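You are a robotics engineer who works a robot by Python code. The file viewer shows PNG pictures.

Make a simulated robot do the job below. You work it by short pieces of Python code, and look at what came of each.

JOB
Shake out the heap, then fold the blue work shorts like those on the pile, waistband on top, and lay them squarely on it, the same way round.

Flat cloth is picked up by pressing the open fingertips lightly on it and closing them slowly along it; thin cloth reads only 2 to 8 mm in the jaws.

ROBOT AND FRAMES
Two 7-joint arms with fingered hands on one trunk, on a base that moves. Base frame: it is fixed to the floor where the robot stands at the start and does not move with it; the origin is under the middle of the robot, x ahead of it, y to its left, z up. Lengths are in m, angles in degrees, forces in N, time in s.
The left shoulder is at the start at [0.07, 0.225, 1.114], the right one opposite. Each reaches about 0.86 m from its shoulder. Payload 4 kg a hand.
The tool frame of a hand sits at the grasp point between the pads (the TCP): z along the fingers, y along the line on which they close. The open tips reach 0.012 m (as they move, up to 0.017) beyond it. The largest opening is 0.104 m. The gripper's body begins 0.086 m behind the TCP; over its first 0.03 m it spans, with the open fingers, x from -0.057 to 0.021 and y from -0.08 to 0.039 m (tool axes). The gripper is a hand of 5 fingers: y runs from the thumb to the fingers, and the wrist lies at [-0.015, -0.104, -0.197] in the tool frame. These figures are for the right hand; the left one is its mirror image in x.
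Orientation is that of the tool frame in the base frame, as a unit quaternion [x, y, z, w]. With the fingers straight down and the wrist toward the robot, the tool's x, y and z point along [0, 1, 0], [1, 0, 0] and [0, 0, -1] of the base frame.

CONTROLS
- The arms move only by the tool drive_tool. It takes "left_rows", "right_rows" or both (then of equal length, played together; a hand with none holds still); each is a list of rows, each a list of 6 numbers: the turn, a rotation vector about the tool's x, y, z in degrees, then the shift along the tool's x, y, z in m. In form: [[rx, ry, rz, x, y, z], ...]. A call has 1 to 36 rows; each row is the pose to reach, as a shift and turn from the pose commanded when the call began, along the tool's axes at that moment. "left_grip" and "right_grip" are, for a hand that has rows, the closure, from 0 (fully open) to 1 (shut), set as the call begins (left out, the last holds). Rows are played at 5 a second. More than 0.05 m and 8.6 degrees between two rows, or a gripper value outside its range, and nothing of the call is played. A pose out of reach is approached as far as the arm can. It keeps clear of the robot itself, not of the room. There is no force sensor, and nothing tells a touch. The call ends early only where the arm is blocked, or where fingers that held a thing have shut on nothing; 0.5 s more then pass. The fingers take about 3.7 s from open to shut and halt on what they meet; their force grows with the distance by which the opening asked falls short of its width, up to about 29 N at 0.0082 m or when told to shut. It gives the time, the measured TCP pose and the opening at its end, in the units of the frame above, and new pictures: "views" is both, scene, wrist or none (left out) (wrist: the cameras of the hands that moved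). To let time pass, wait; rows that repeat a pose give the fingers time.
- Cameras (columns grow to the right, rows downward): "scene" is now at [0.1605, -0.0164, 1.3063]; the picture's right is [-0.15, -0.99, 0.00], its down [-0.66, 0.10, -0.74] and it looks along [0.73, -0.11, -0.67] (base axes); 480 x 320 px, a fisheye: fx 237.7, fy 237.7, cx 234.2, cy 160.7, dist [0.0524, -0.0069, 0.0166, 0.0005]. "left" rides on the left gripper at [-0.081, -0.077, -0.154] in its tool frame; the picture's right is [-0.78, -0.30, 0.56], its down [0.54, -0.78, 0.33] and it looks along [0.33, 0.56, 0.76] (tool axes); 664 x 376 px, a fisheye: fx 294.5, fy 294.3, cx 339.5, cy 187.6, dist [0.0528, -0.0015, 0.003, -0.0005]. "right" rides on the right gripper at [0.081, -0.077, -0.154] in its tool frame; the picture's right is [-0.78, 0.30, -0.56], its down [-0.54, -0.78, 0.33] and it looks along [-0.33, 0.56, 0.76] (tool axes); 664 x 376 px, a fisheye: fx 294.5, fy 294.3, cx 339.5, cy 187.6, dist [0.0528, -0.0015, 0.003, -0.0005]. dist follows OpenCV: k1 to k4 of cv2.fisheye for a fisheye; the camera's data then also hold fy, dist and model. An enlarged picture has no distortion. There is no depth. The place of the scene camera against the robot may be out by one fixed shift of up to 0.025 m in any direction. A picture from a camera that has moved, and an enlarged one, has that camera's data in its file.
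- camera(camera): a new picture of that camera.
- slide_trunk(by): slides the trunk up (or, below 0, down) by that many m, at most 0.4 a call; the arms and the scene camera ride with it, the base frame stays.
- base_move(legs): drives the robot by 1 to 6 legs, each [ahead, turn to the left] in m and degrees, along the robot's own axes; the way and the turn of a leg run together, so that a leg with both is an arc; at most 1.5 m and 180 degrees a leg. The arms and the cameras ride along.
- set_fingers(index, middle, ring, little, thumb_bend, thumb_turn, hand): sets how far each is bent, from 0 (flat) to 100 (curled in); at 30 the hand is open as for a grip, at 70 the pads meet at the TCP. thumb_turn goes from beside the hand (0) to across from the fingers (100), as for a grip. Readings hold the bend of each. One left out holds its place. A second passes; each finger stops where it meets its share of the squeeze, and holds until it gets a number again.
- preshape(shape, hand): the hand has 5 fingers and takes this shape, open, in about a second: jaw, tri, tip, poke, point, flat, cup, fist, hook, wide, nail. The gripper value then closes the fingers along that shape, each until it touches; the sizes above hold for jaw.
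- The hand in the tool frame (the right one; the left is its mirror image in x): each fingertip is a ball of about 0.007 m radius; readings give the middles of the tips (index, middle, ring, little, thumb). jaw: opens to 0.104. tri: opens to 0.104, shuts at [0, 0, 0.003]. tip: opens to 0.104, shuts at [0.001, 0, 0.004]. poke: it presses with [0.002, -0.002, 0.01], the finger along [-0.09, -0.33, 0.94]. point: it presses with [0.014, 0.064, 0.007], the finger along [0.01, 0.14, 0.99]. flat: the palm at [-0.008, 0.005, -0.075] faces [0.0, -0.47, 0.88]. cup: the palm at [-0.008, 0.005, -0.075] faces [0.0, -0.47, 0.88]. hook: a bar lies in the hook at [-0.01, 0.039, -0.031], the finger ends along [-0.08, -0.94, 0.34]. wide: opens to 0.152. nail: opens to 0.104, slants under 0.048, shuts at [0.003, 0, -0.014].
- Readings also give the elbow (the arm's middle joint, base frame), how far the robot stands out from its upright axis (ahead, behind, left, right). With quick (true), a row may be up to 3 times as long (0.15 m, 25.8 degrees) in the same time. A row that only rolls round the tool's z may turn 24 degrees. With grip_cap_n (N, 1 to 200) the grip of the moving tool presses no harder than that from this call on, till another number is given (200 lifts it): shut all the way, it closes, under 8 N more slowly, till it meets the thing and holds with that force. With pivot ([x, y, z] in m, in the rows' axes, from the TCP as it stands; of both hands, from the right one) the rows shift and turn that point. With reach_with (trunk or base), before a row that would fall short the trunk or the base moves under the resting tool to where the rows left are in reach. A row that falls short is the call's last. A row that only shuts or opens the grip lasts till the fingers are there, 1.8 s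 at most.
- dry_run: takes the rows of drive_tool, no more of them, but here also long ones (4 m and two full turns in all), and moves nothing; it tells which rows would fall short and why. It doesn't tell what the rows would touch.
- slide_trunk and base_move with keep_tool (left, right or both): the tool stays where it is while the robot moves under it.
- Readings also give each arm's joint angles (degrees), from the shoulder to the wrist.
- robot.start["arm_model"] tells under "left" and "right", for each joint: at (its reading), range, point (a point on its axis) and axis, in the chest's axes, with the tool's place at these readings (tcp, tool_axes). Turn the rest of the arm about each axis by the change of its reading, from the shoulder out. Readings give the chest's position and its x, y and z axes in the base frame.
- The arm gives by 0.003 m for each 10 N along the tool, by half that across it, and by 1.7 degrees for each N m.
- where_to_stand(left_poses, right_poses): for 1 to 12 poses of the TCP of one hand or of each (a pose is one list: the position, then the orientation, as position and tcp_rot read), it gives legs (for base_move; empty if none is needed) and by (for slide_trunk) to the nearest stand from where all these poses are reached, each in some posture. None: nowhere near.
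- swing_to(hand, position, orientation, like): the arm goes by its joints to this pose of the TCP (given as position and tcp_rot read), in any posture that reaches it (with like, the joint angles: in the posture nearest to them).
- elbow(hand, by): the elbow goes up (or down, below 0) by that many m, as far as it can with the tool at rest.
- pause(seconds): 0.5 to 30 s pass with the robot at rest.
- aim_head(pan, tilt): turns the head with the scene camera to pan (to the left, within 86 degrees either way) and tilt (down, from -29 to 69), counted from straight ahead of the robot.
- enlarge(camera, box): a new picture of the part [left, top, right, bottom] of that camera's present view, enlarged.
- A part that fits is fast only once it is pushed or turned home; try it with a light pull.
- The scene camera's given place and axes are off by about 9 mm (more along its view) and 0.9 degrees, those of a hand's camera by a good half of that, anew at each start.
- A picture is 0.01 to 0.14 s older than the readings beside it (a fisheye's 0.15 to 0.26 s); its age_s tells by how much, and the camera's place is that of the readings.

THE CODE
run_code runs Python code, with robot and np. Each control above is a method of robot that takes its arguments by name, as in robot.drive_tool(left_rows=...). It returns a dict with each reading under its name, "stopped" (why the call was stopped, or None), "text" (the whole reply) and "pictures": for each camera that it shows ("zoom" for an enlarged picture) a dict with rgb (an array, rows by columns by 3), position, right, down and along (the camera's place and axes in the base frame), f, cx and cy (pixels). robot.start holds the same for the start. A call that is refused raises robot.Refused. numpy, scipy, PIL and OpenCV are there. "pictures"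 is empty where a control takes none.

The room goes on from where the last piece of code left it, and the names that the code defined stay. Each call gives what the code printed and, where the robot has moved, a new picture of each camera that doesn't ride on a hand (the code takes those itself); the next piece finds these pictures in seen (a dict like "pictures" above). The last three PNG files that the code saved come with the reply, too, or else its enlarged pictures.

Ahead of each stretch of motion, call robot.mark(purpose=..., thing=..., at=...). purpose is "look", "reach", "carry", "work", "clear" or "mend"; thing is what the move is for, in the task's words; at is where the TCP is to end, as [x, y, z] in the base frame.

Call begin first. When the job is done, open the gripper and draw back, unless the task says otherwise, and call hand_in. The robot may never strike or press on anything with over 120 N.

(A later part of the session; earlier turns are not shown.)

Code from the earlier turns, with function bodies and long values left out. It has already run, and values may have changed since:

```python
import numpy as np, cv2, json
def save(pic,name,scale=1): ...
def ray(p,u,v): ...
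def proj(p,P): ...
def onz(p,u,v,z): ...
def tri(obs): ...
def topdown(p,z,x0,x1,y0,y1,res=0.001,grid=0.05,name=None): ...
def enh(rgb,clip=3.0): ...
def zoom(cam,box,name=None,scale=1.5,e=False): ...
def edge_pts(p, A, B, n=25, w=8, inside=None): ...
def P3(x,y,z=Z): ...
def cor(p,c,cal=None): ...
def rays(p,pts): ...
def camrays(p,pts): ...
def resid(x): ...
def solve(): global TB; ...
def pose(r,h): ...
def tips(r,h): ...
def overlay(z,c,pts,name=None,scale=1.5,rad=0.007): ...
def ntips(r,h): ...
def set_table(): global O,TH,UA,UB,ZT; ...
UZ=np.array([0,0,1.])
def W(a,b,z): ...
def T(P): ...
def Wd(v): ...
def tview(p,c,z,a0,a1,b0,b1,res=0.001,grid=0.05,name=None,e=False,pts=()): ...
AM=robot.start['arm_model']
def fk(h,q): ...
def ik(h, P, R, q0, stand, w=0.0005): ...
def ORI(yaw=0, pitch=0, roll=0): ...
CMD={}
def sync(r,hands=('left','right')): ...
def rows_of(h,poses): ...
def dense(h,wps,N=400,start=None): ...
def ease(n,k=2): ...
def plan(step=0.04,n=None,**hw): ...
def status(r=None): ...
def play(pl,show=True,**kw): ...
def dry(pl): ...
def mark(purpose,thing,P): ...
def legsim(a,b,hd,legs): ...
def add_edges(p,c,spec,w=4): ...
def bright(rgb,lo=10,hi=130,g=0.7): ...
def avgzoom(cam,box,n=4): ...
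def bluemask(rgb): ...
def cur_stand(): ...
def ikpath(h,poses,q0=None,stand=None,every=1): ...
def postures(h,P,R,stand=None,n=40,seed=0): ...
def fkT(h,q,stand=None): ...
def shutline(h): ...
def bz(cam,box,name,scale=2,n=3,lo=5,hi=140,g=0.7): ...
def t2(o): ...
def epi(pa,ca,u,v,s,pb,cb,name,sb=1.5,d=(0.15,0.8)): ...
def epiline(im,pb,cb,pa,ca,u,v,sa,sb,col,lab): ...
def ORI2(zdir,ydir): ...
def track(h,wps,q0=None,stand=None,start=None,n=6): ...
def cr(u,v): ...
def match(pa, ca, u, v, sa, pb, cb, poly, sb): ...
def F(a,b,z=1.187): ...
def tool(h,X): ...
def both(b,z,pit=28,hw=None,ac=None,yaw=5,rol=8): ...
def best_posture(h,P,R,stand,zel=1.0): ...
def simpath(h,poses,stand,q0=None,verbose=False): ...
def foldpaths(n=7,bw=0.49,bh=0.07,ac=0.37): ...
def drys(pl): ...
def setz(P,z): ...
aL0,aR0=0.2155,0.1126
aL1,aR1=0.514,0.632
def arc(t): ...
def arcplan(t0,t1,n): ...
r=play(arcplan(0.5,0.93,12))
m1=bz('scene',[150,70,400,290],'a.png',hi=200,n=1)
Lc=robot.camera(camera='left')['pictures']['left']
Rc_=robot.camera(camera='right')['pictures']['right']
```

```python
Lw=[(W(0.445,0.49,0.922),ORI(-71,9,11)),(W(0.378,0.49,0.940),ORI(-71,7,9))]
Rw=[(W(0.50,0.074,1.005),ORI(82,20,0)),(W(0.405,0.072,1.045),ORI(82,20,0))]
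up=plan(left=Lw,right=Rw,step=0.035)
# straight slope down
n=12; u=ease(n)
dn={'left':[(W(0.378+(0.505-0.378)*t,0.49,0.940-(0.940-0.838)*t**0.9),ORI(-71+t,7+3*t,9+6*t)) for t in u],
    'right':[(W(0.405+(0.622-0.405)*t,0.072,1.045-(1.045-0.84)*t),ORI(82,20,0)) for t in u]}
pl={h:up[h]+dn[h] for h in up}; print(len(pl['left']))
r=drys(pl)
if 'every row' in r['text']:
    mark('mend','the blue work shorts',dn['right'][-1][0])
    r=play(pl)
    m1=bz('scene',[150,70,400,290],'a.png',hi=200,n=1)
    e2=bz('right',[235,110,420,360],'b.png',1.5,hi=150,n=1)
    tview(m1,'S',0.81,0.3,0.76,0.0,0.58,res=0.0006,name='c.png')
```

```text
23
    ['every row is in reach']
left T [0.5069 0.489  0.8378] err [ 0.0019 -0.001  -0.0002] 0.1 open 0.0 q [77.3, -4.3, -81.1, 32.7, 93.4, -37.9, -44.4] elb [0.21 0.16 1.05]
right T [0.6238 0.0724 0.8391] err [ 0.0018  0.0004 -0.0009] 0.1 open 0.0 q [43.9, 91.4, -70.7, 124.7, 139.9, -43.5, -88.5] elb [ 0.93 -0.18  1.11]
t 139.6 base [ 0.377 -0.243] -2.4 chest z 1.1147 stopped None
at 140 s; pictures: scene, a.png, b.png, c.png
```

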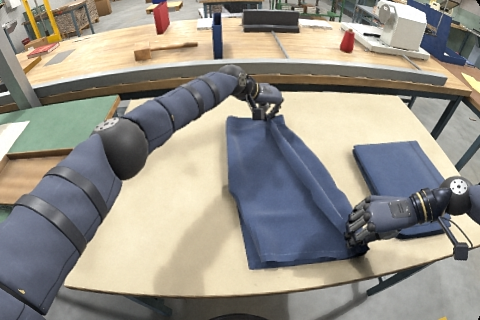

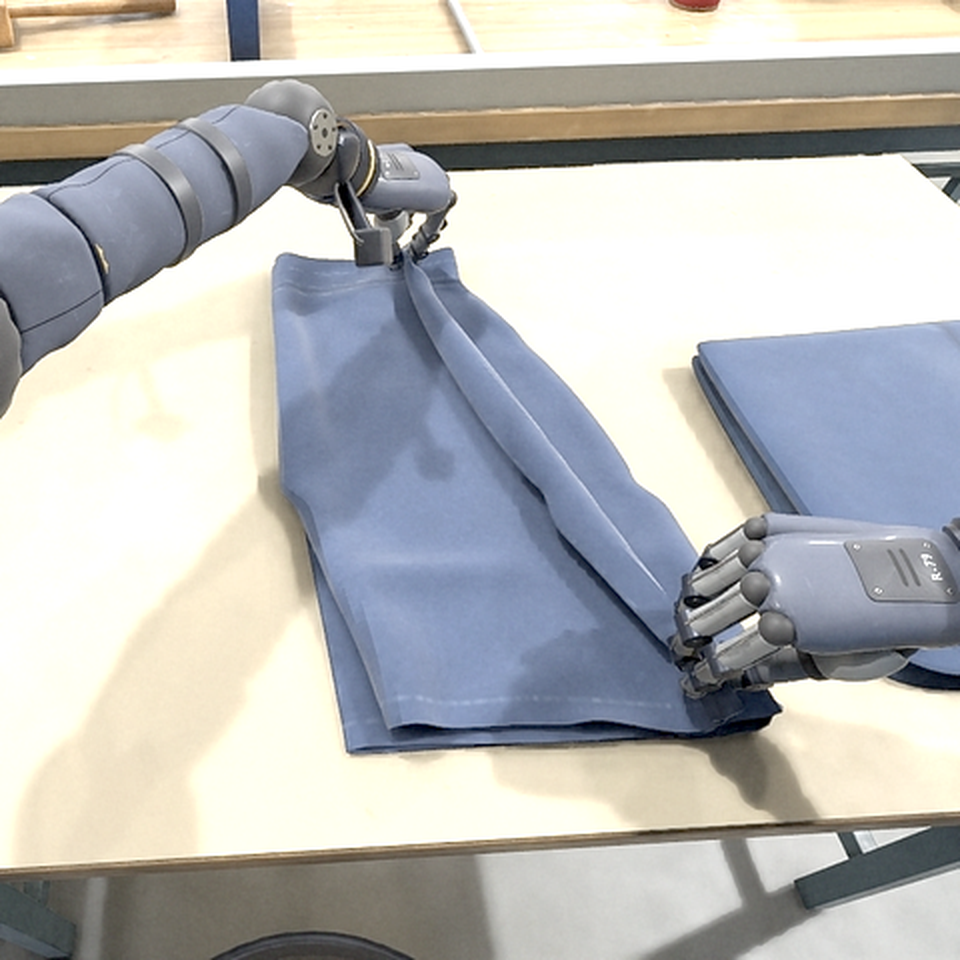

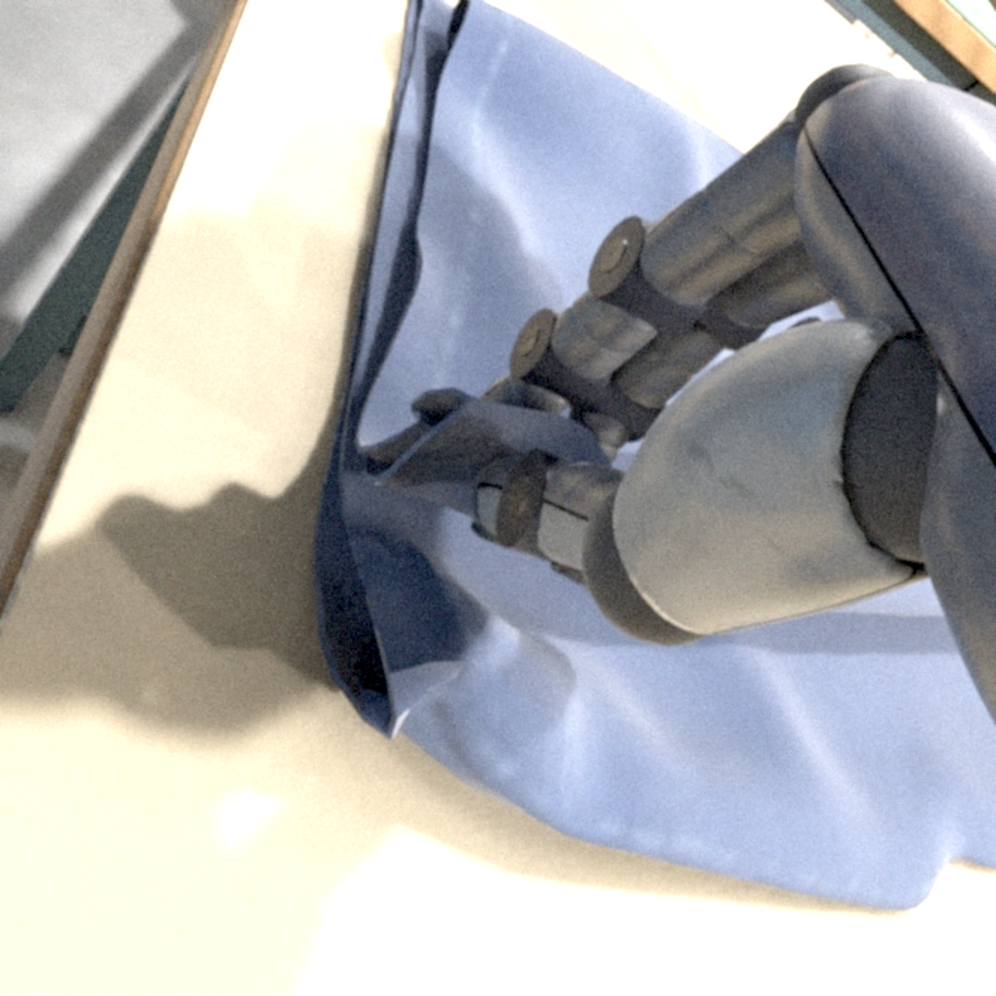

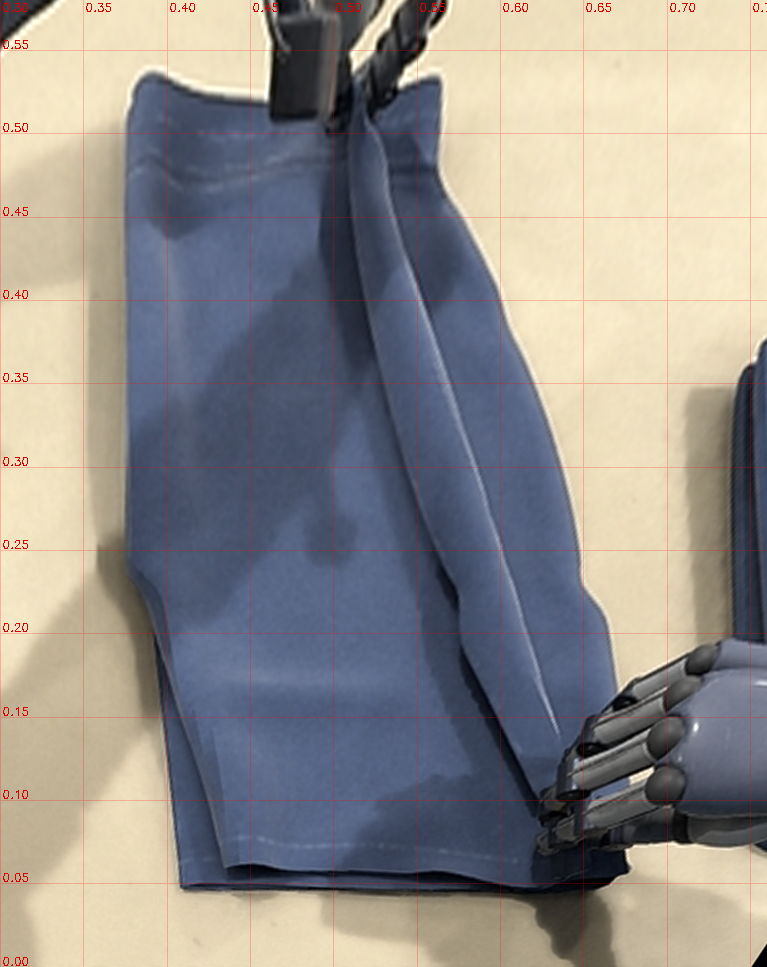

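```python
Le=(W(0.516,0.489,0.830),CMD['left'][1]); Re=(W(0.626,0.072,0.833),CMD['right'][1])
mark('work','the blue work shorts',Re[0])
r=play(plan(left=[Le],right=[Re],n=2),show=False)
mark('clear','the blue work shorts',W(0.65,0.09,0.90))
r=play({'left':[Le],'right':[Re]},left_grip=0.4,right_grip=0.4,show=False)
bz('scene',[150,70,400,290],'a.png',hi=200,n=1)
pl=plan(left=[(W(0.528,0.487,0.86),ORI(-68,12,15)),(W(0.51,0.46,0.92),ORI(-55,12,12))],right=[(W(0.645,0.075,0.86),ORI(80,20,0)),(W(0.665,0.12,0.93),ORI(65,15,0))],step=0.03)
r=drys(pl)
r=play(pl)
m1=bz('scene',[150,70,400,290],'b.png',hi=200,n=1)
tview(m1,'S',0.81,0.3,0.76,0.0,0.58,res=0.0006,name='c.png');
```

```text
['every row is in reach']
left T [0.5101 0.4591 0.9195] err [ 0.0001 -0.0009 -0.0005] 0.4 open 0.0611 q [89.4, 4.6, -93.7, 59.0, 73.5, -38.4, 7.8] elb [0.16 0.17 1.11]
right T [0.6658 0.1198 0.9305] err [ 0.0008 -0.0002  0.0005] 0.2 open 0.0599 q [48.8, 99.0, -56.5, 126.4, 134.3, -44.5, -60.2] elb [ 0.93 -0.21  1.14]
t 144.4 base [ 0.377 -0.243] -2.4 chest z 1.1129 stopped None
at 144 s; pictures: scene, a.png, b.png, c.png
```

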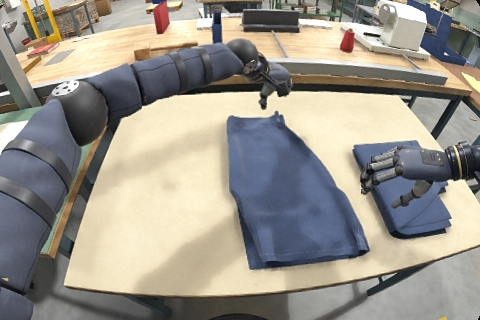

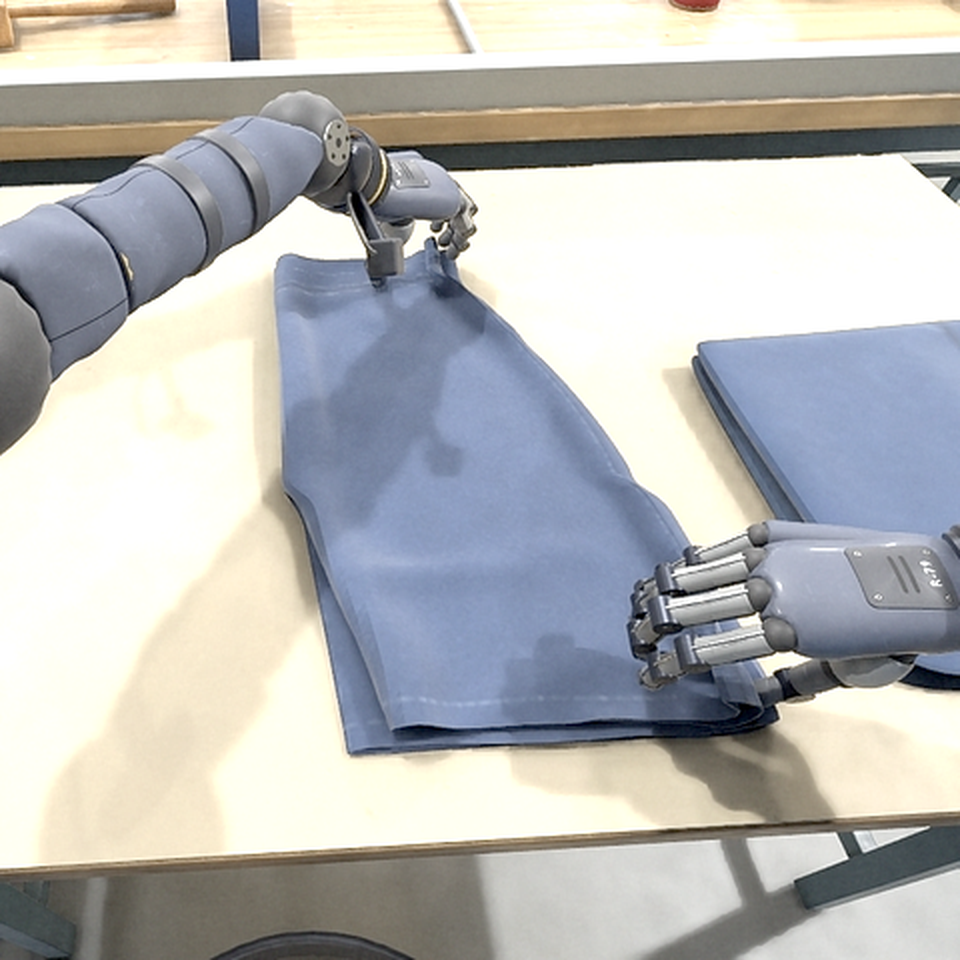

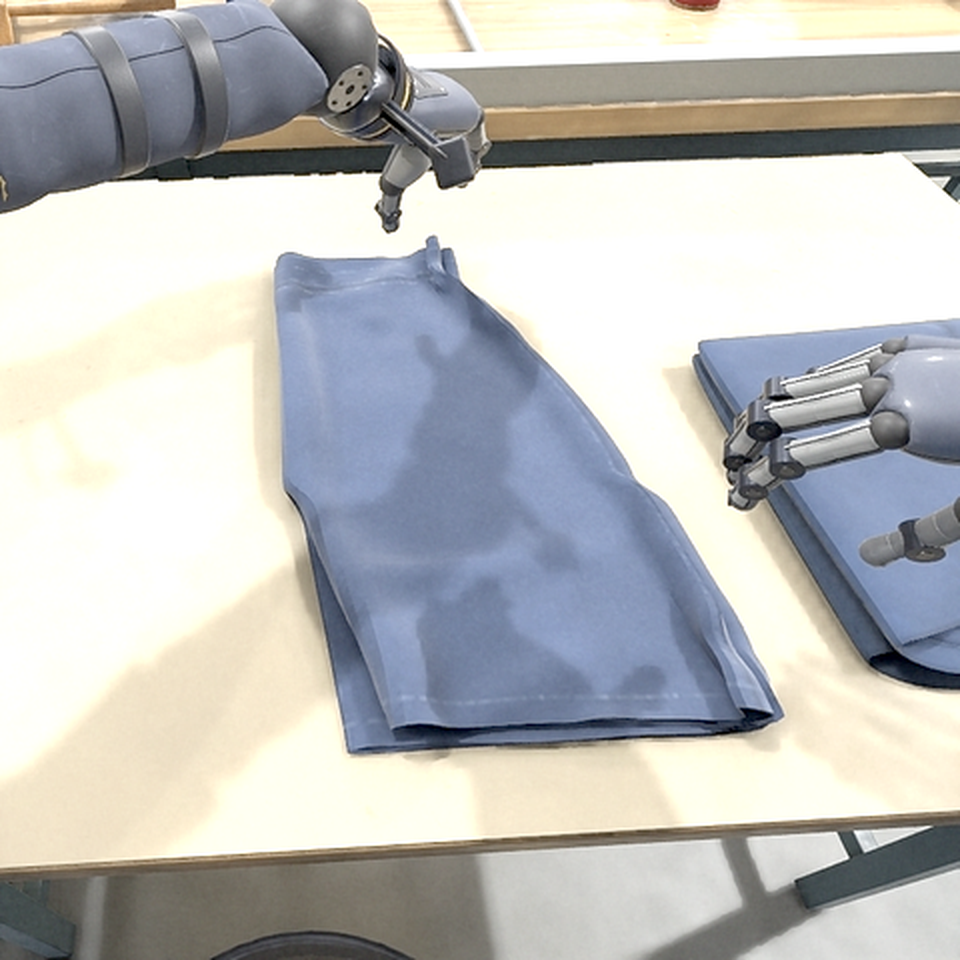

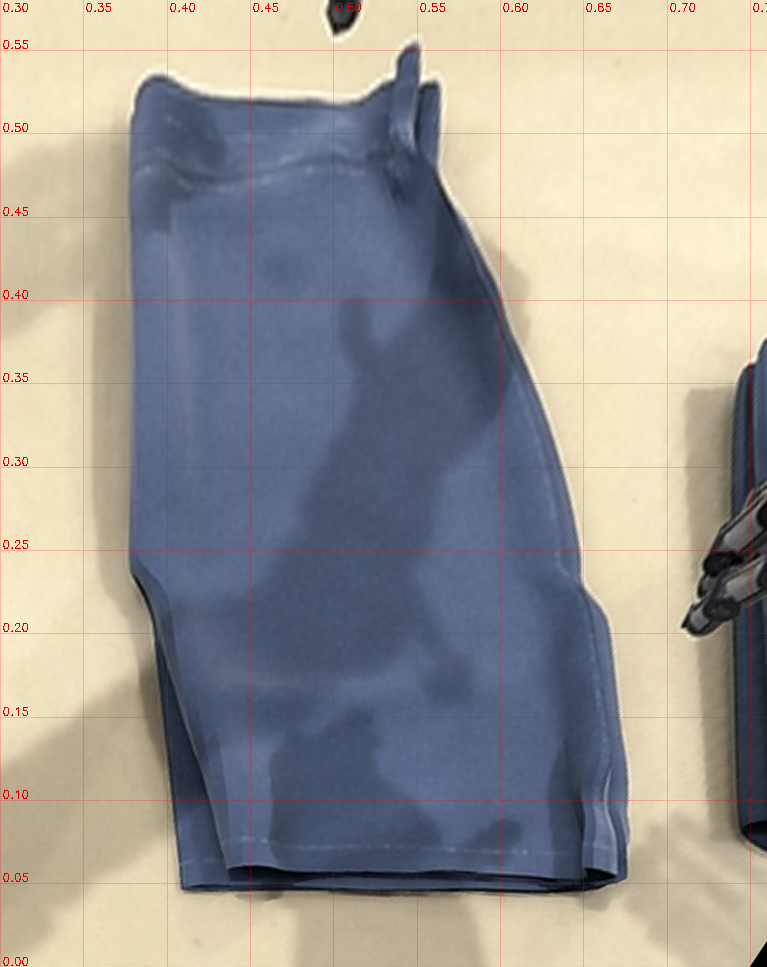

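```python
c1=bz('scene',[255,100,305,140],'a.png',hi=200,n=2)
c2=bz('scene',[325,215,380,270],'b.png',hi=200,n=2)
c3=bz('left',[330,150,500,320],'c.png',1.5,hi=200,n=2)
```

```text
at 144 s; pictures: a.png, b.png, c.png
```

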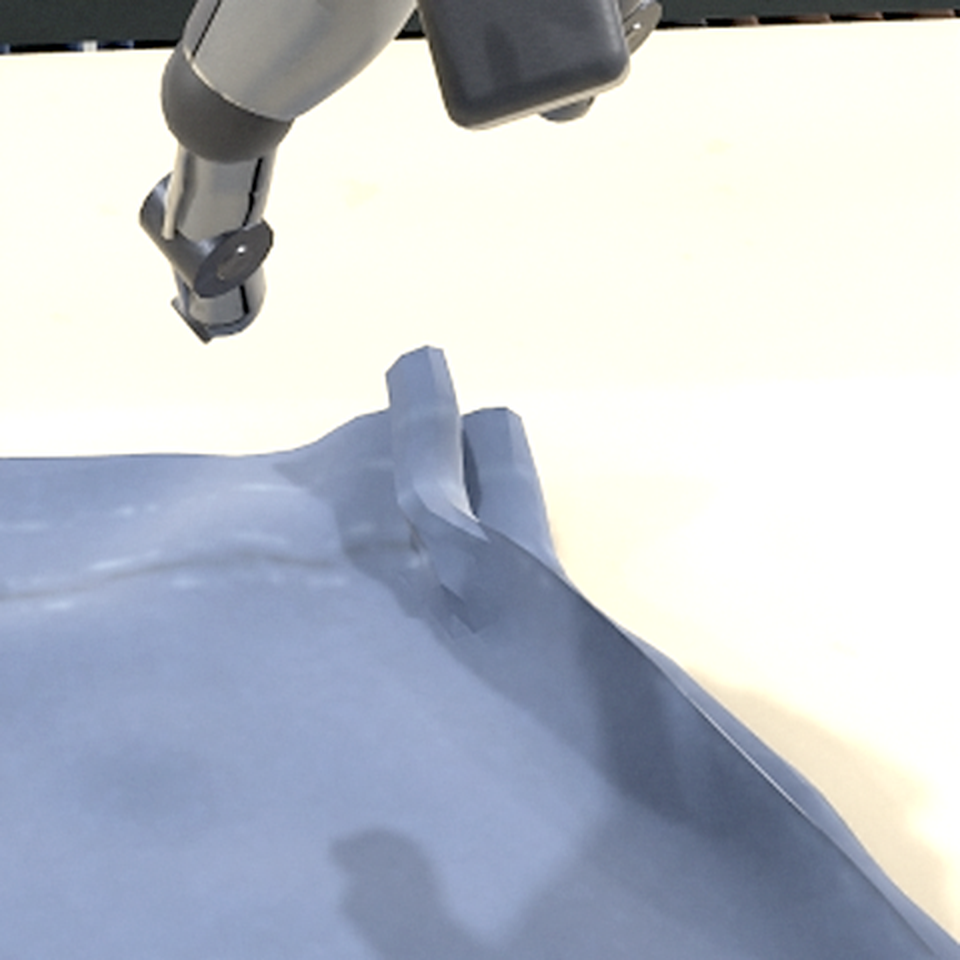

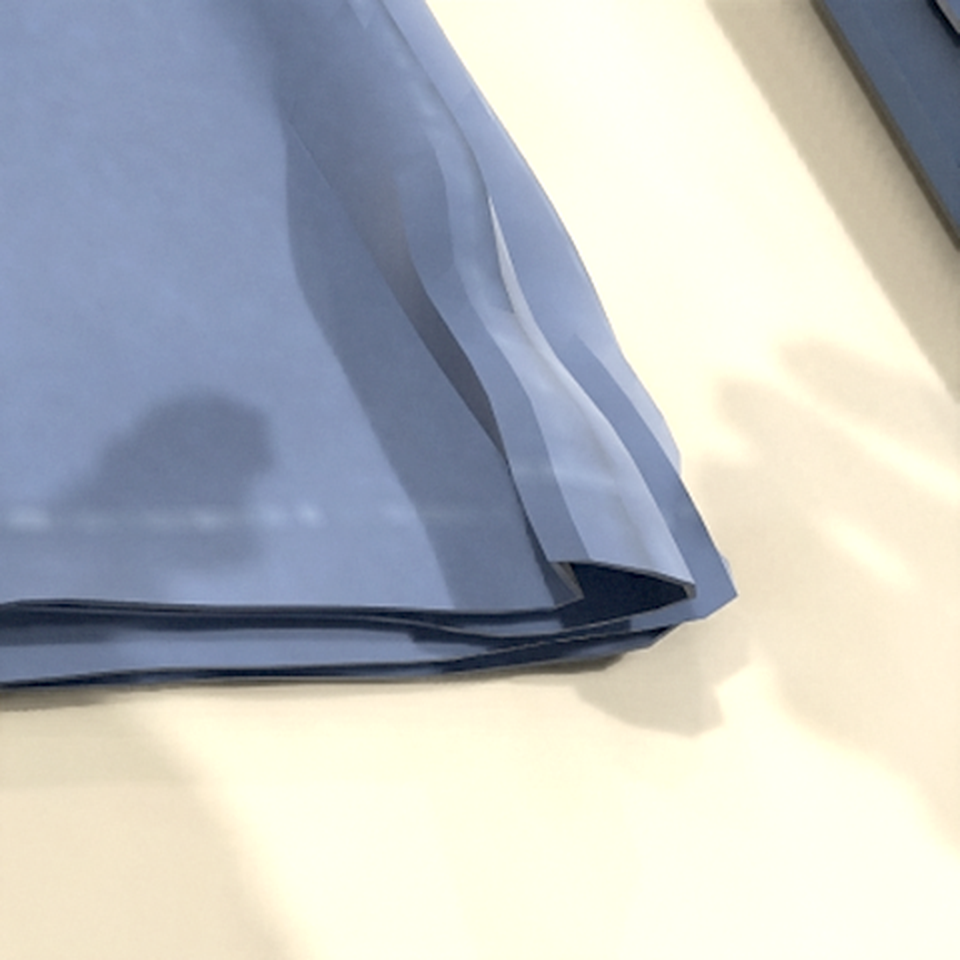

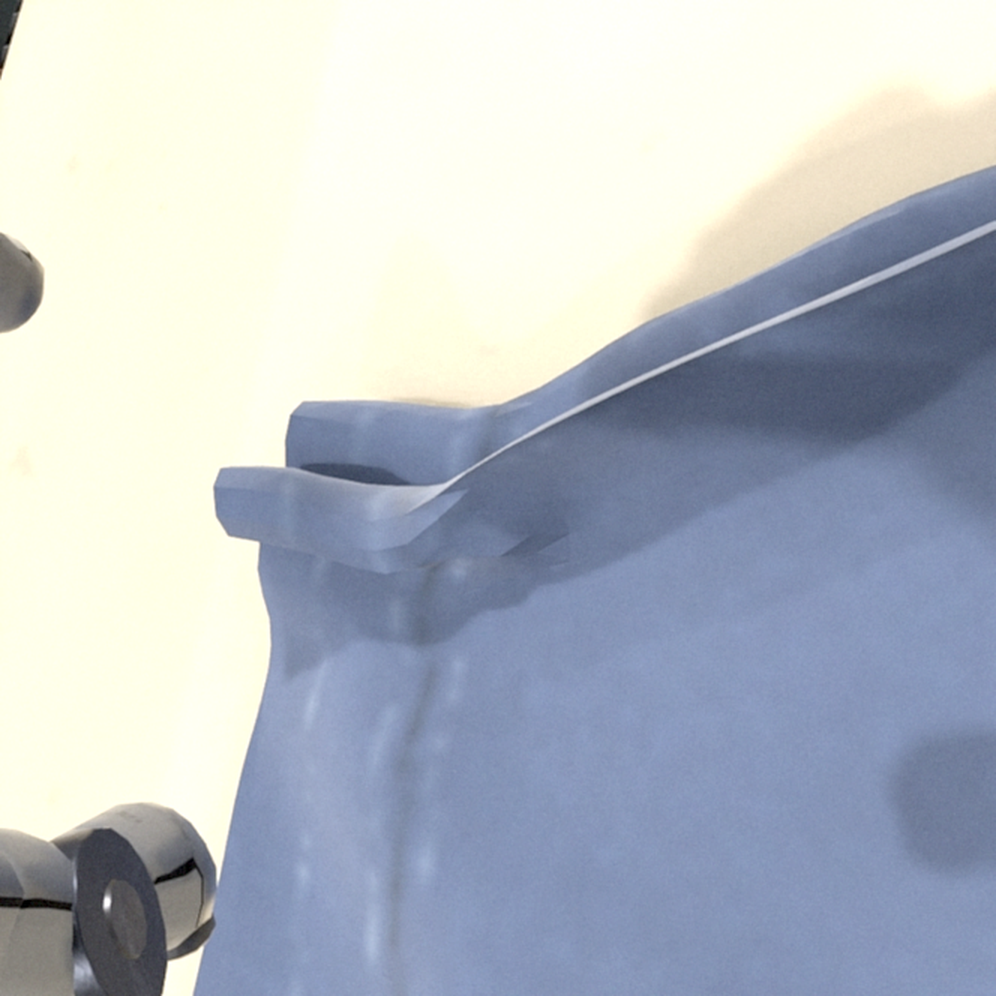

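```python
RLq=ORI(-6,0,-8); RRq=ORI(6,0,8)
QL=W(0.418,0.248,0.817); QR=W(0.618,0.248,0.817)
pl=plan(left=[(W(0.45,0.33,0.92),ORI(-25,5,0)),(QL+0.04*UZ,RLq)],right=[(W(0.65,0.19,0.92),ORI(35,8,5)),(QR+0.04*UZ,RRq)])
drys(pl); ql=ikpath('left',pl['left'],every=20); qr=ikpath('right',pl['right'],every=4)
def laypath(n=5,p0=5,p1=35,yaw=-88):
    Lp=[];Rp=[]
    for t in np.linspace(0,1,n):
        a=1.02-(1.02-0.755)*t; z=1.11-(1.11-0.855)*t; p=p0+(p1-p0)*t
        Lp.append((W(a,0.32,z),ORI(yaw-6,p,-10))); Rp.append((W(a,0.12,z),ORI(yaw+6,p,10)))
    return Lp,Rp
Lp,Rp=laypath(p0=25,p1=35)
for stand in [(0.45,-0.25,-45,1.114),(0.45,-0.25,-60,1.114),(0.40,-0.25,-60,1.114),(0.5,-0.25,-65,1.114),(0.45,-0.25,-75,1.114),(0.45,-0.25,-60,1.2)]:
    print(stand)
    for h,p in (('left',Lp),('right',Rp)):
        o=simpath(h,p,stand); print('  ',h,'err',[round(float(x[0]),3) for x in o],'margin',[round(x[1]) for x in o],o[0][3].round(),o[-1][3].round(),o[-1][2].round(2))
```

```text
['every row is in reach']
left 0 [0.51 0.45 0.92] [ 90.   6. -94.  62.  71. -40.  13.] 0.0 0.0 [0.15 0.17 1.11]
left 10 [0.42 0.25 0.86] [ 84.  23. -96. 114.  44. -79.  97.] 0.0 0.0 [0.06 0.15 1.08]
right 0 [0.66 0.13 0.93] [ 48.  98. -56. 126. 132. -44. -56.] 0.0 0.0 [ 0.93 -0.21  1.14]
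right 4 [0.65 0.18 0.92] [ 49.  87. -51. 127.  94. -44.  -2.] 0.0 0.0 [ 0.93 -0.16  1.1 ]
right 8 [0.63 0.24 0.88] [ 51.  69. -54. 125.  59. -61.  42.] 0.0 0.0 [ 0.91 -0.08  1.04]
right 10 [0.62 0.25 0.86] [ 50.  64. -56. 123.  53. -66.  51.] 0.0 0.0 [ 0.9  -0.06  1.02]
(0.45, -0.25, -45, 1.114)
   left err [0.015, 0.014, 0.037, 0.053, 0.061] margin [5, 2, 2, 2, 2] [ 97.  -4. -31.   7.  82. -59. -47.] [ 69.  18. -12.   4.  96. -90. -90.] [0.49 0.24 1.02]
   right err [0.0, 0.0, 0.0, 0.0, 0.0] margin [6, 2, 2, 2, 2] [  85.   21.  -60.   93.   18. -109.   78.] [  99.  -20. -127.   99.   56. -113.  159.] [ 0.78 -0.06  1.15]
(0.45, -0.25, -60, 1.114)
   left err [0.0, 0.0, 0.0, 0.0, 0.0] margin [37, 50, 56, 52, 50] [ 86.  22. -32.  39.  79. -68. -29.] [  6.  46.   8.  94. 102. -54. -49.] [0.31 0.21 0.89]
   right err [0.0, 0.0, 0.0, 0.0, 0.009] margin [17, 9, 2, 2, 2] [ 88.   1. -64.  77.  18. -98.  77.] [  84.  -21. -114.   93.   28. -113.  135.] [ 0.81 -0.14  1.08]
(0.4, -0.25, -60, 1.114)
   left err [0.006, 0.024, 0.047, 0.062, 0.07] margin [5, 2, 2, 2, 2] [ 98.  10. -29.   7.  77. -62. -46.] [ 65.  31.  -7.   4.  98. -92. -90.] [0.49 0.26 1.01]
   right err [0.0, 0.0, 0.0, 0.0, 0.0] margin [25, 16, 9, 3, 2] [ 89.   2. -65.  69.  20. -90.  74.] [  51.  -12.  -88.   90.  -23. -113.   96.] [ 0.74 -0.21  0.92]
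(0.5, -0.25, -65, 1.114)
   left err [0.0, 0.0, 0.0, 0.0, 0.0] margin [44, 52, 49, 44, 44] [ 76.  40. -31.  64.  83. -71. -18.] [-13.  43.  30. 100. 105. -60. -52.] [0.34 0.18 0.88]
   right err [0.0, 0.0, 0.0, 0.007, 0.014] margin [13, 6, 2, 2, 2] [  89.   -8.  -65.   77.   18. -102.   79.] [  35.  -21.  -90.   91.  -41. -111.   88.] [ 0.76 -0.23  0.87]
(0.45, -0.25, -75, 1.114)
   left err [0.0, 0.0, 0.0, 0.0, 0.0] margin [45, 56, 50, 44, 44] [ 74.  49. -29.  62.  83. -70. -18.] [-17.  38.  43. 100. 101. -63. -50.] [0.35 0.18 0.87]
   right err [0.0, 0.0, 0.0, 0.012, 0.02] margin [3, 4, 2, 2, 2] [ 93. -20. -66.  57.  21. -85.  75.] [ 36. -21. -90.  89. -37. -99.  87.] [ 0.71 -0.27  0.87]
(0.45, -0.25, -60, 1.2)
   left err [0.0, 0.0, 0.0, 0.0, 0.0] margin [44, 57, 62, 59, 58] [ 75.  25. -32.  46.  80. -63. -31.] [  4.  41.   4.  84. 106. -52. -64.] [0.32 0.19 0.96]
   right err [0.0, 0.0, 0.0, 0.0, 0.0] margin [19, 13, 8, 4, 2] [ 79.   2. -67.  81.  11. -96.  81.] [  49.  -17. -102.   79.  -18. -113.  112.] [ 0.76 -0.19  0.99]
at 144 s; pictures: scene
```

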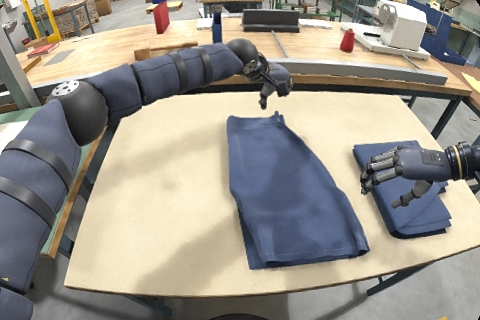

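```python
def simpath2(h,poses,stand):
    best=None
    for like in ([65,34,-70,110,30,-67,50.],[70,30,-40,70,70,-60,-10.],[60,5,-70,90,10,-90,80.]):
        q=np.array(like); rg=np.array(AM[h]['range']); out=[]
        for P,R in poses[::-1]:
            q,e,er,el=ik(h,P,R,q,stand); out.append((e+er*0.003,min((q-rg[:,0]).min(),(rg[:,1]-q).min()),el,q))
            if q[3]<20: q=q.copy(); q[3]=25
        sc=min(o[1] for o in out)-1000*max(o[0] for o in out)
        if best is None or sc>best[0]: best=(sc,out[::-1])
    return best
def laypath(n=3,p0=30,p1=20,yl=-92,yr=-75):
    Lp=[];Rp=[]
    for t in np.linspace(0,1,n):
        a=1.02-(1.02-0.755)*t; z=1.11-(1.11-0.855)*t; p=p0+(p1-p0)*t
        Lp.append((W(a,0.32,z),ORI(yl,p,-8))); Rp.append((W(a,0.12,z),ORI(yr,p,8)))
    return Lp,Rp
for p1 in (20,35):
  Lp,Rp=laypath(p1=p1); print('p1',p1)
  for stand in [(0.42,-0.25,-45,1.114),(0.42,-0.25,-55,1.114),(0.37,-0.25,-55,1.114),(0.37,-0.25,-65,1.114),(0.42,-0.25,-55,1.2),(0.37,-0.25,-60,1.2)]:
    l=simpath2('left',Lp,stand); rr=simpath2('right',Rp,stand)
    print(stand,'L',round(l[0]),l[1][0][3].round(),'R',round(rr[0]),rr[1][-1][3].round(),rr[1][-1][2].round(2))
```

```text
p1 20
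(0.42, -0.25, -45, 1.114) L -26 [ 96.  -5. -40.   7.  92. -50. -49.] R 2 [  33.   -4.  -60.  107.  -33. -113.   73.] [ 0.73 -0.2   0.84]
(0.42, -0.25, -55, 1.114) L 20 [ 91.  10. -36.  22.  83. -58. -39.] R 3 [  45.   -8.  -73.   99.  -18. -112.   84.] [ 0.76 -0.21  0.89]
(0.37, -0.25, -55, 1.114) L -27 [ 96.   3. -36.   7.  87. -49. -47.] R 8 [  45.   -3.  -68.   98.  -16. -107.   81.] [ 0.73 -0.23  0.89]
(0.37, -0.25, -65, 1.114) L 17 [ 92.  18. -32.  19.  79. -57. -41.] R 12 [  57.  -11.  -81.   90.   -3. -102.   91.] [ 0.74 -0.24  0.94]
(0.42, -0.25, -55, 1.2) L 30 [ 79.  13. -33.  32.  82. -54. -40.] R 13 [  37.   -6.  -76.   92.  -24. -102.   90.] [ 0.74 -0.24  0.94]
(0.37, -0.25, -60, 1.2) L 0 [ 89.   9. -29.   7.  85. -50. -55.] R 18 [ 49.  -4. -84.  87.  -9. -97.  97.] [ 0.74 -0.25  0.99]
p1 35
(0.42, -0.25, -45, 1.114) L -26 [ 96.  -6. -20.   7.  72. -52. -49.] R 2 [  36.   -0.  -73.  105.  -42. -113.   80.] [ 0.76 -0.2   0.85]
(0.42, -0.25, -55, 1.114) L 20 [ 89.   6.  -8.  22.  57. -63. -42.] R 4 [  44.   -7.  -82.   97.  -32. -111.   86.] [ 0.76 -0.21  0.88]
(0.37, -0.25, -55, 1.114) L -27 [ 96.   2. -25.   7.  75. -50. -48.] R 10 [  44.   -3.  -77.   97.  -32. -105.   84.] [ 0.73 -0.23  0.88]
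(0.37, -0.25, -65, 1.114) L 17 [ 91.  13.  -2.  19.  52. -62. -43.] R 12 [  54.  -11.  -89.   90.  -19. -102.   93.] [ 0.73 -0.24  0.93]
(0.42, -0.25, -55, 1.2) L 30 [ 78.  10. -22.  32.  71. -57. -41.] R 12 [  38.   -6.  -86.   87.  -36. -103.   96.] [ 0.74 -0.24  0.94]
(0.37, -0.25, -60, 1.2) L 0 [ 89.   8. -18.   7.  74. -51. -55.] R 17 [ 47.  -6. -92.  84. -25. -98. 101.] [ 0.72 -0.25  0.98]
at 144 s; pictures: none, as the robot has not moved
```

```python
RLq=ORI(-3,0,-7); RRq=ORI(12,0,7)
QL=W(0.417,0.249,0.817); QR=W(0.620,0.249,0.817)
pl=plan(left=[(W(0.45,0.33,0.92),ORI(-22,5,0)),(setz(QL,0.87),RLq),(setz(QL,0.84),RLq)],right=[(W(0.65,0.19,0.92),ORI(35,8,5)),(setz(QR,0.87),RRq),(setz(QR,0.84),RRq)])
r=drys({h:pl[h]+[(setz(Q,0.817),R_)] for h,Q,R_ in (('left',QL,RLq),('right',QR,RRq))})
if 'every row' in r['text']:
    mark('reach','the blue work shorts',QR)
    r=play(pl,left_grip=0.33,right_grip=0.33)
    print(T(tips(r,'left')).round(4),T(tips(r,'right')).round(4))
    bz('scene',[170,110,420,300],'a.png',hi=200,n=1)
    save(robot.camera(camera='left')['pictures']['left'],'b.png',1.5); save(robot.camera(camera='right')['pictures']['right'],'c.png',1.5)
```

```text
['every row is in reach']
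left T [0.4171 0.2488 0.8391] err [ 0.0001 -0.0002 -0.0009] 0.1 open 0.0677 q [83.9, 21.2, -98.0, 113.1, 42.8, -80.2, 100.4] elb [0.07 0.16 1.08]
right T [0.6208 0.2488 0.8392] err [ 0.0008 -0.0002 -0.0008] 0.2 open 0.0681 q [50.0, 64.7, -57.9, 120.5, 55.2, -60.7, 43.0] elb [ 0.9  -0.07  1.02]
t 147.1 base [ 0.377 -0.243] -2.4 chest z 1.1106 stopped None
[[0.426  0.2904 0.8356]
 [0.4095 0.2904 0.834 ]
 [0.3923 0.2926 0.8363]
 [0.3761 0.2924 0.8463]
 [0.4148 0.206  0.8359]] [[0.606  0.2885 0.8364]
 [0.6224 0.293  0.8338]
 [0.6381 0.2957 0.8361]
 [0.655  0.3002 0.8466]
 [0.6289 0.2065 0.8359]]
at 147 s; pictures: scene, a.png, b.png, c.png
```

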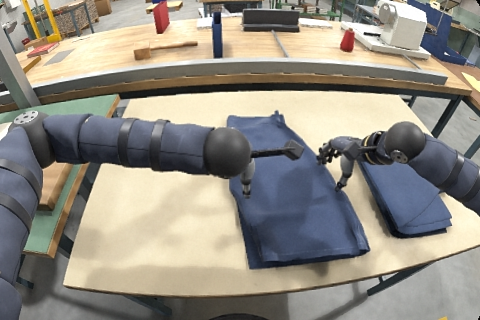

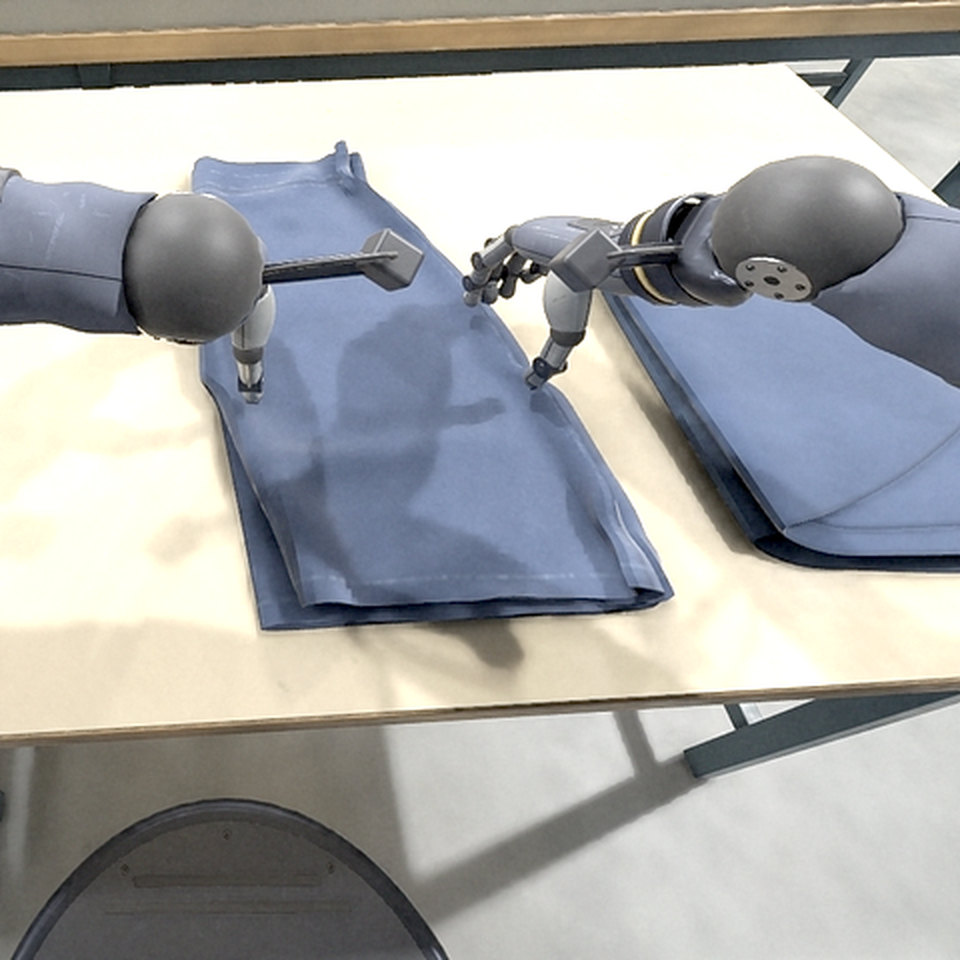

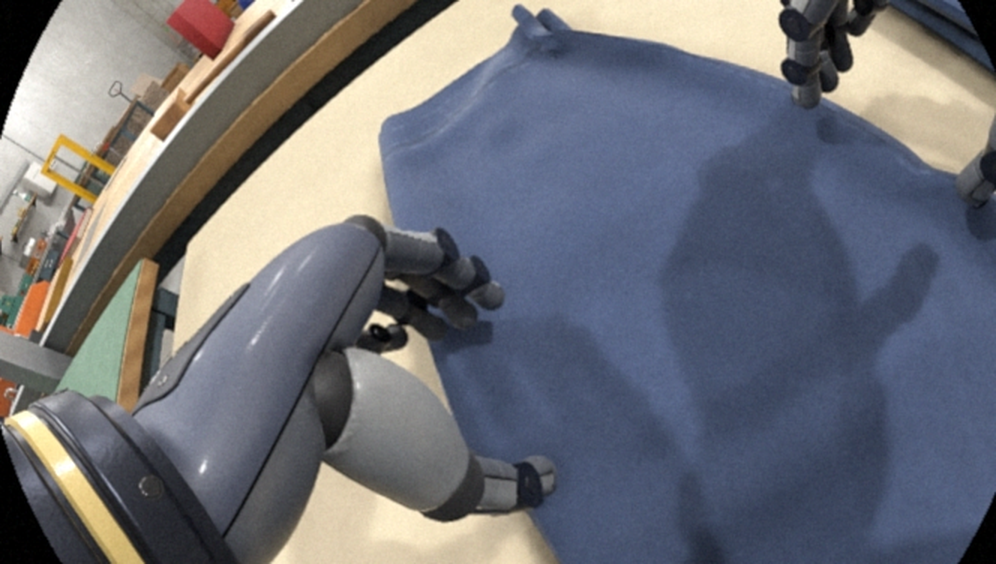

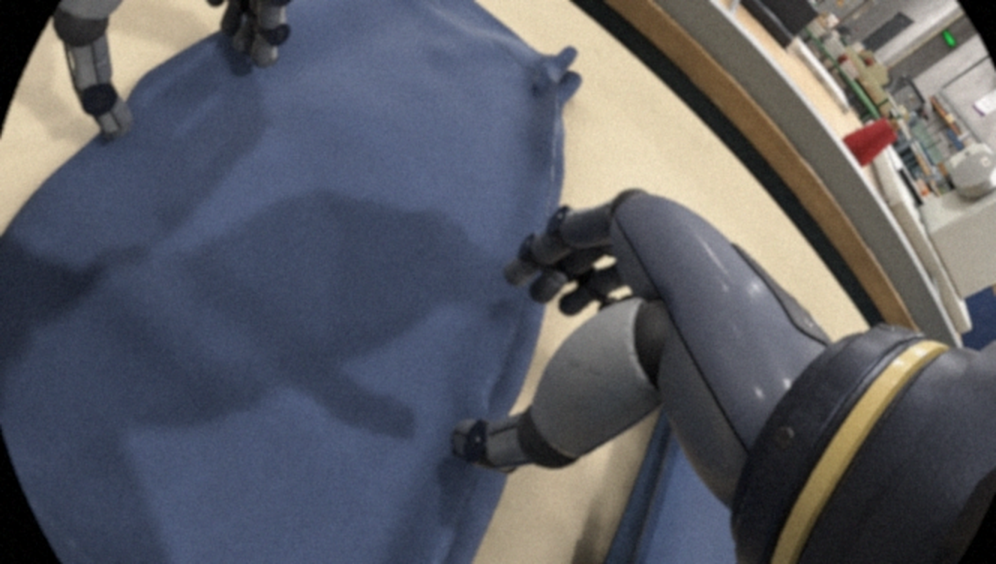

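```python
QR=W(0.614,0.249,0.817); QL=W(0.419,0.249,0.817)
r=play({'left':[(setz(QL,z),RLq) for z in (0.828,0.820,0.8165)],'right':[(setz(QR,z),RRq) for z in (0.828,0.820,0.8165)]})
print(T(tips(r,'left')).round(4),T(tips(r,'right')).round(4))
bz('left',[280,130,450,350],'a.png',1.3,hi=200,g=0.8,n=1); bz('right',[250,130,420,350],'b.png',1.3,hi=200,g=0.8,n=1);
```

```text
left T [0.4191 0.2491 0.817 ] err [0.0001 0.0001 0.0005] 0.3 open 0.0677 q [82.1, 20.4, -100.5, 111.6, 39.7, -78.4, 101.8] elb [0.07 0.15 1.07]
right T [0.6144 0.2491 0.8169] err [0.0004 0.0001 0.0004] 0.2 open 0.0681 q [47.5, 63.2, -59.3, 119.4, 51.1, -58.6, 44.3] elb [ 0.89 -0.07  1.01]
t 148.1 base [ 0.377 -0.243] -2.4 chest z 1.1126 stopped None
[[0.428  0.2907 0.8137]
 [0.4104 0.2915 0.8114]
 [0.3943 0.2929 0.8144]
 [0.3781 0.2927 0.8244]
 [0.4168 0.2063 0.8136]] [[0.5995 0.2887 0.8142]
 [0.616  0.2924 0.8131]
 [0.6316 0.296  0.8139]
 [0.6485 0.3006 0.8243]
 [0.6226 0.2069 0.8136]]
at 148 s; pictures: scene, a.png, b.png
```

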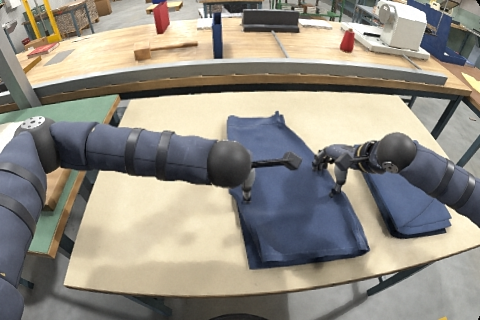

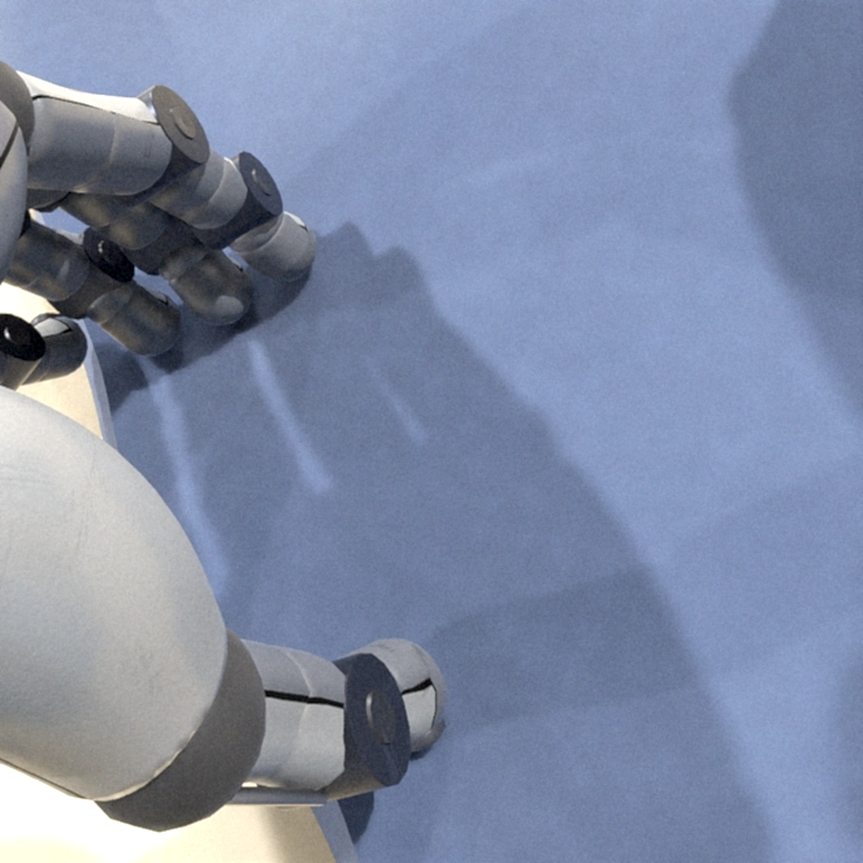

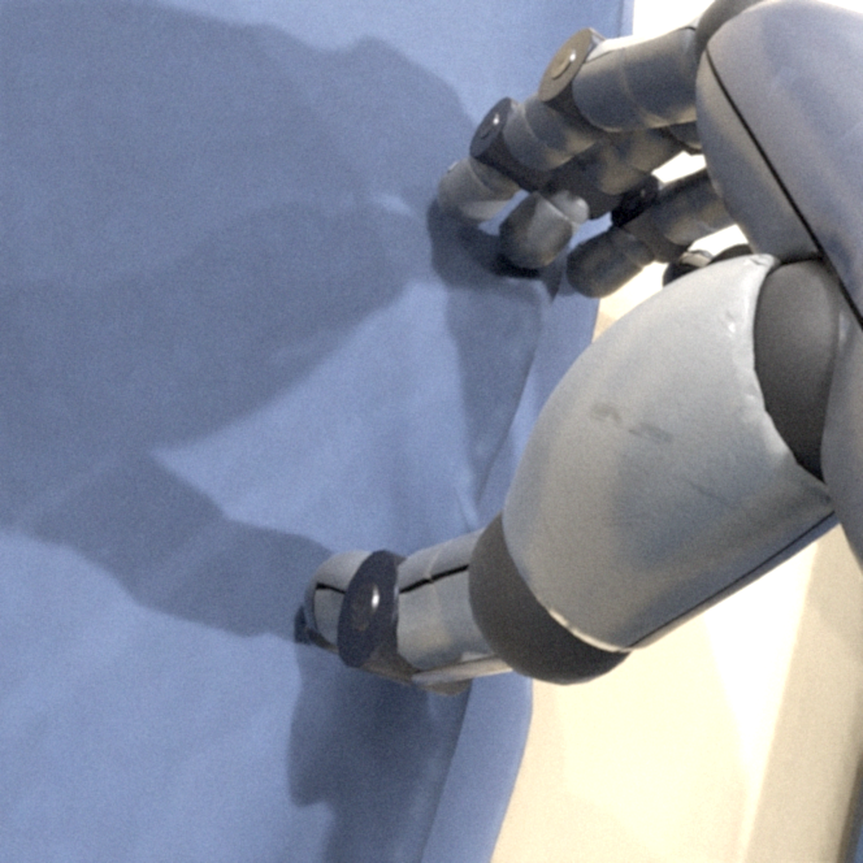

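```python
mark('work','the blue work shorts',setz(QR,0.8135))
r=play({'left':[(setz(QL,0.8135),RLq)]*2,'right':[(setz(QR,0.8135),RRq)]*2})
r=play({'left':[(setz(QL,0.8135),RLq)]*2,'right':[(setz(QR,0.8135),RRq)]*2},left_grip=1.0,right_grip=1.0)
print(r['left_fingertips'],r['left_bend'],r['right_fingertips'],r['right_bend'])
bz('left',[280,130,450,350],'a.png',1.3,hi=200,g=0.8,n=1); bz('right',[250,130,420,350],'b.png',1.3,hi=200,g=0.8,n=1); bz('scene',[200,110,400,290],'c.png',hi=200,n=1);
```

```text
left T [0.4193 0.2488 0.8161] err [ 0.0003 -0.0002  0.0026] 0.5 open 0.0681 q [81.9, 20.4, -100.6, 111.6, 39.3, -78.4, 101.9] elb [0.07 0.15 1.06]
right T [0.6147 0.2493 0.8164] err [0.0007 0.0003 0.0029] 0.6 open 0.0681 q [47.3, 63.2, -59.3, 119.4, 50.6, -58.2, 44.4] elb [ 0.89 -0.07  1.01]
t 149.0 base [ 0.377 -0.243] -2.4 chest z 1.1126 stopped None
left T [0.4199 0.2473 0.8171] err [ 0.0009 -0.0017  0.0036] 0.2 open 0.0015 q [82.0, 20.4, -100.4, 111.6, 39.8, -78.3, 101.8] elb [0.07 0.15 1.06]
right T [0.6139 0.2482 0.8175] err [-0.0001 -0.0008  0.004 ] 0.3 open 0.0 q [47.4, 63.2, -59.3, 119.4, 51.1, -58.4, 44.3] elb [ 0.89 -0.07  1.01]
t 153.3 base [ 0.377 -0.243] -2.4 chest z 1.1126 stopped None
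[[-0.0058, 0.0017, 0.0027], [0.0098, 0.0021, 0.0027], [0.027, 0.0007, 0.0006], [0.0434, 0.0378, -0.0107], [-0.0005, -0.0152, 0.0028]] [70.0, 72.0, 71.0, 48.0, 63.0, 100.0] [[0.0073, 0.0017, 0.0045], [-0.0105, 0.0073, 0.0046], [-0.0284, -0.0001, 0.001], [-0.0419, 0.0005, -0.0121], [-0.0005, -0.0109, 0.0015]] [70.0, 69.0, 71.0, 72.0, 66.0, 100.0]
at 153 s; pictures: scene, a.png, b.png, c.png
```

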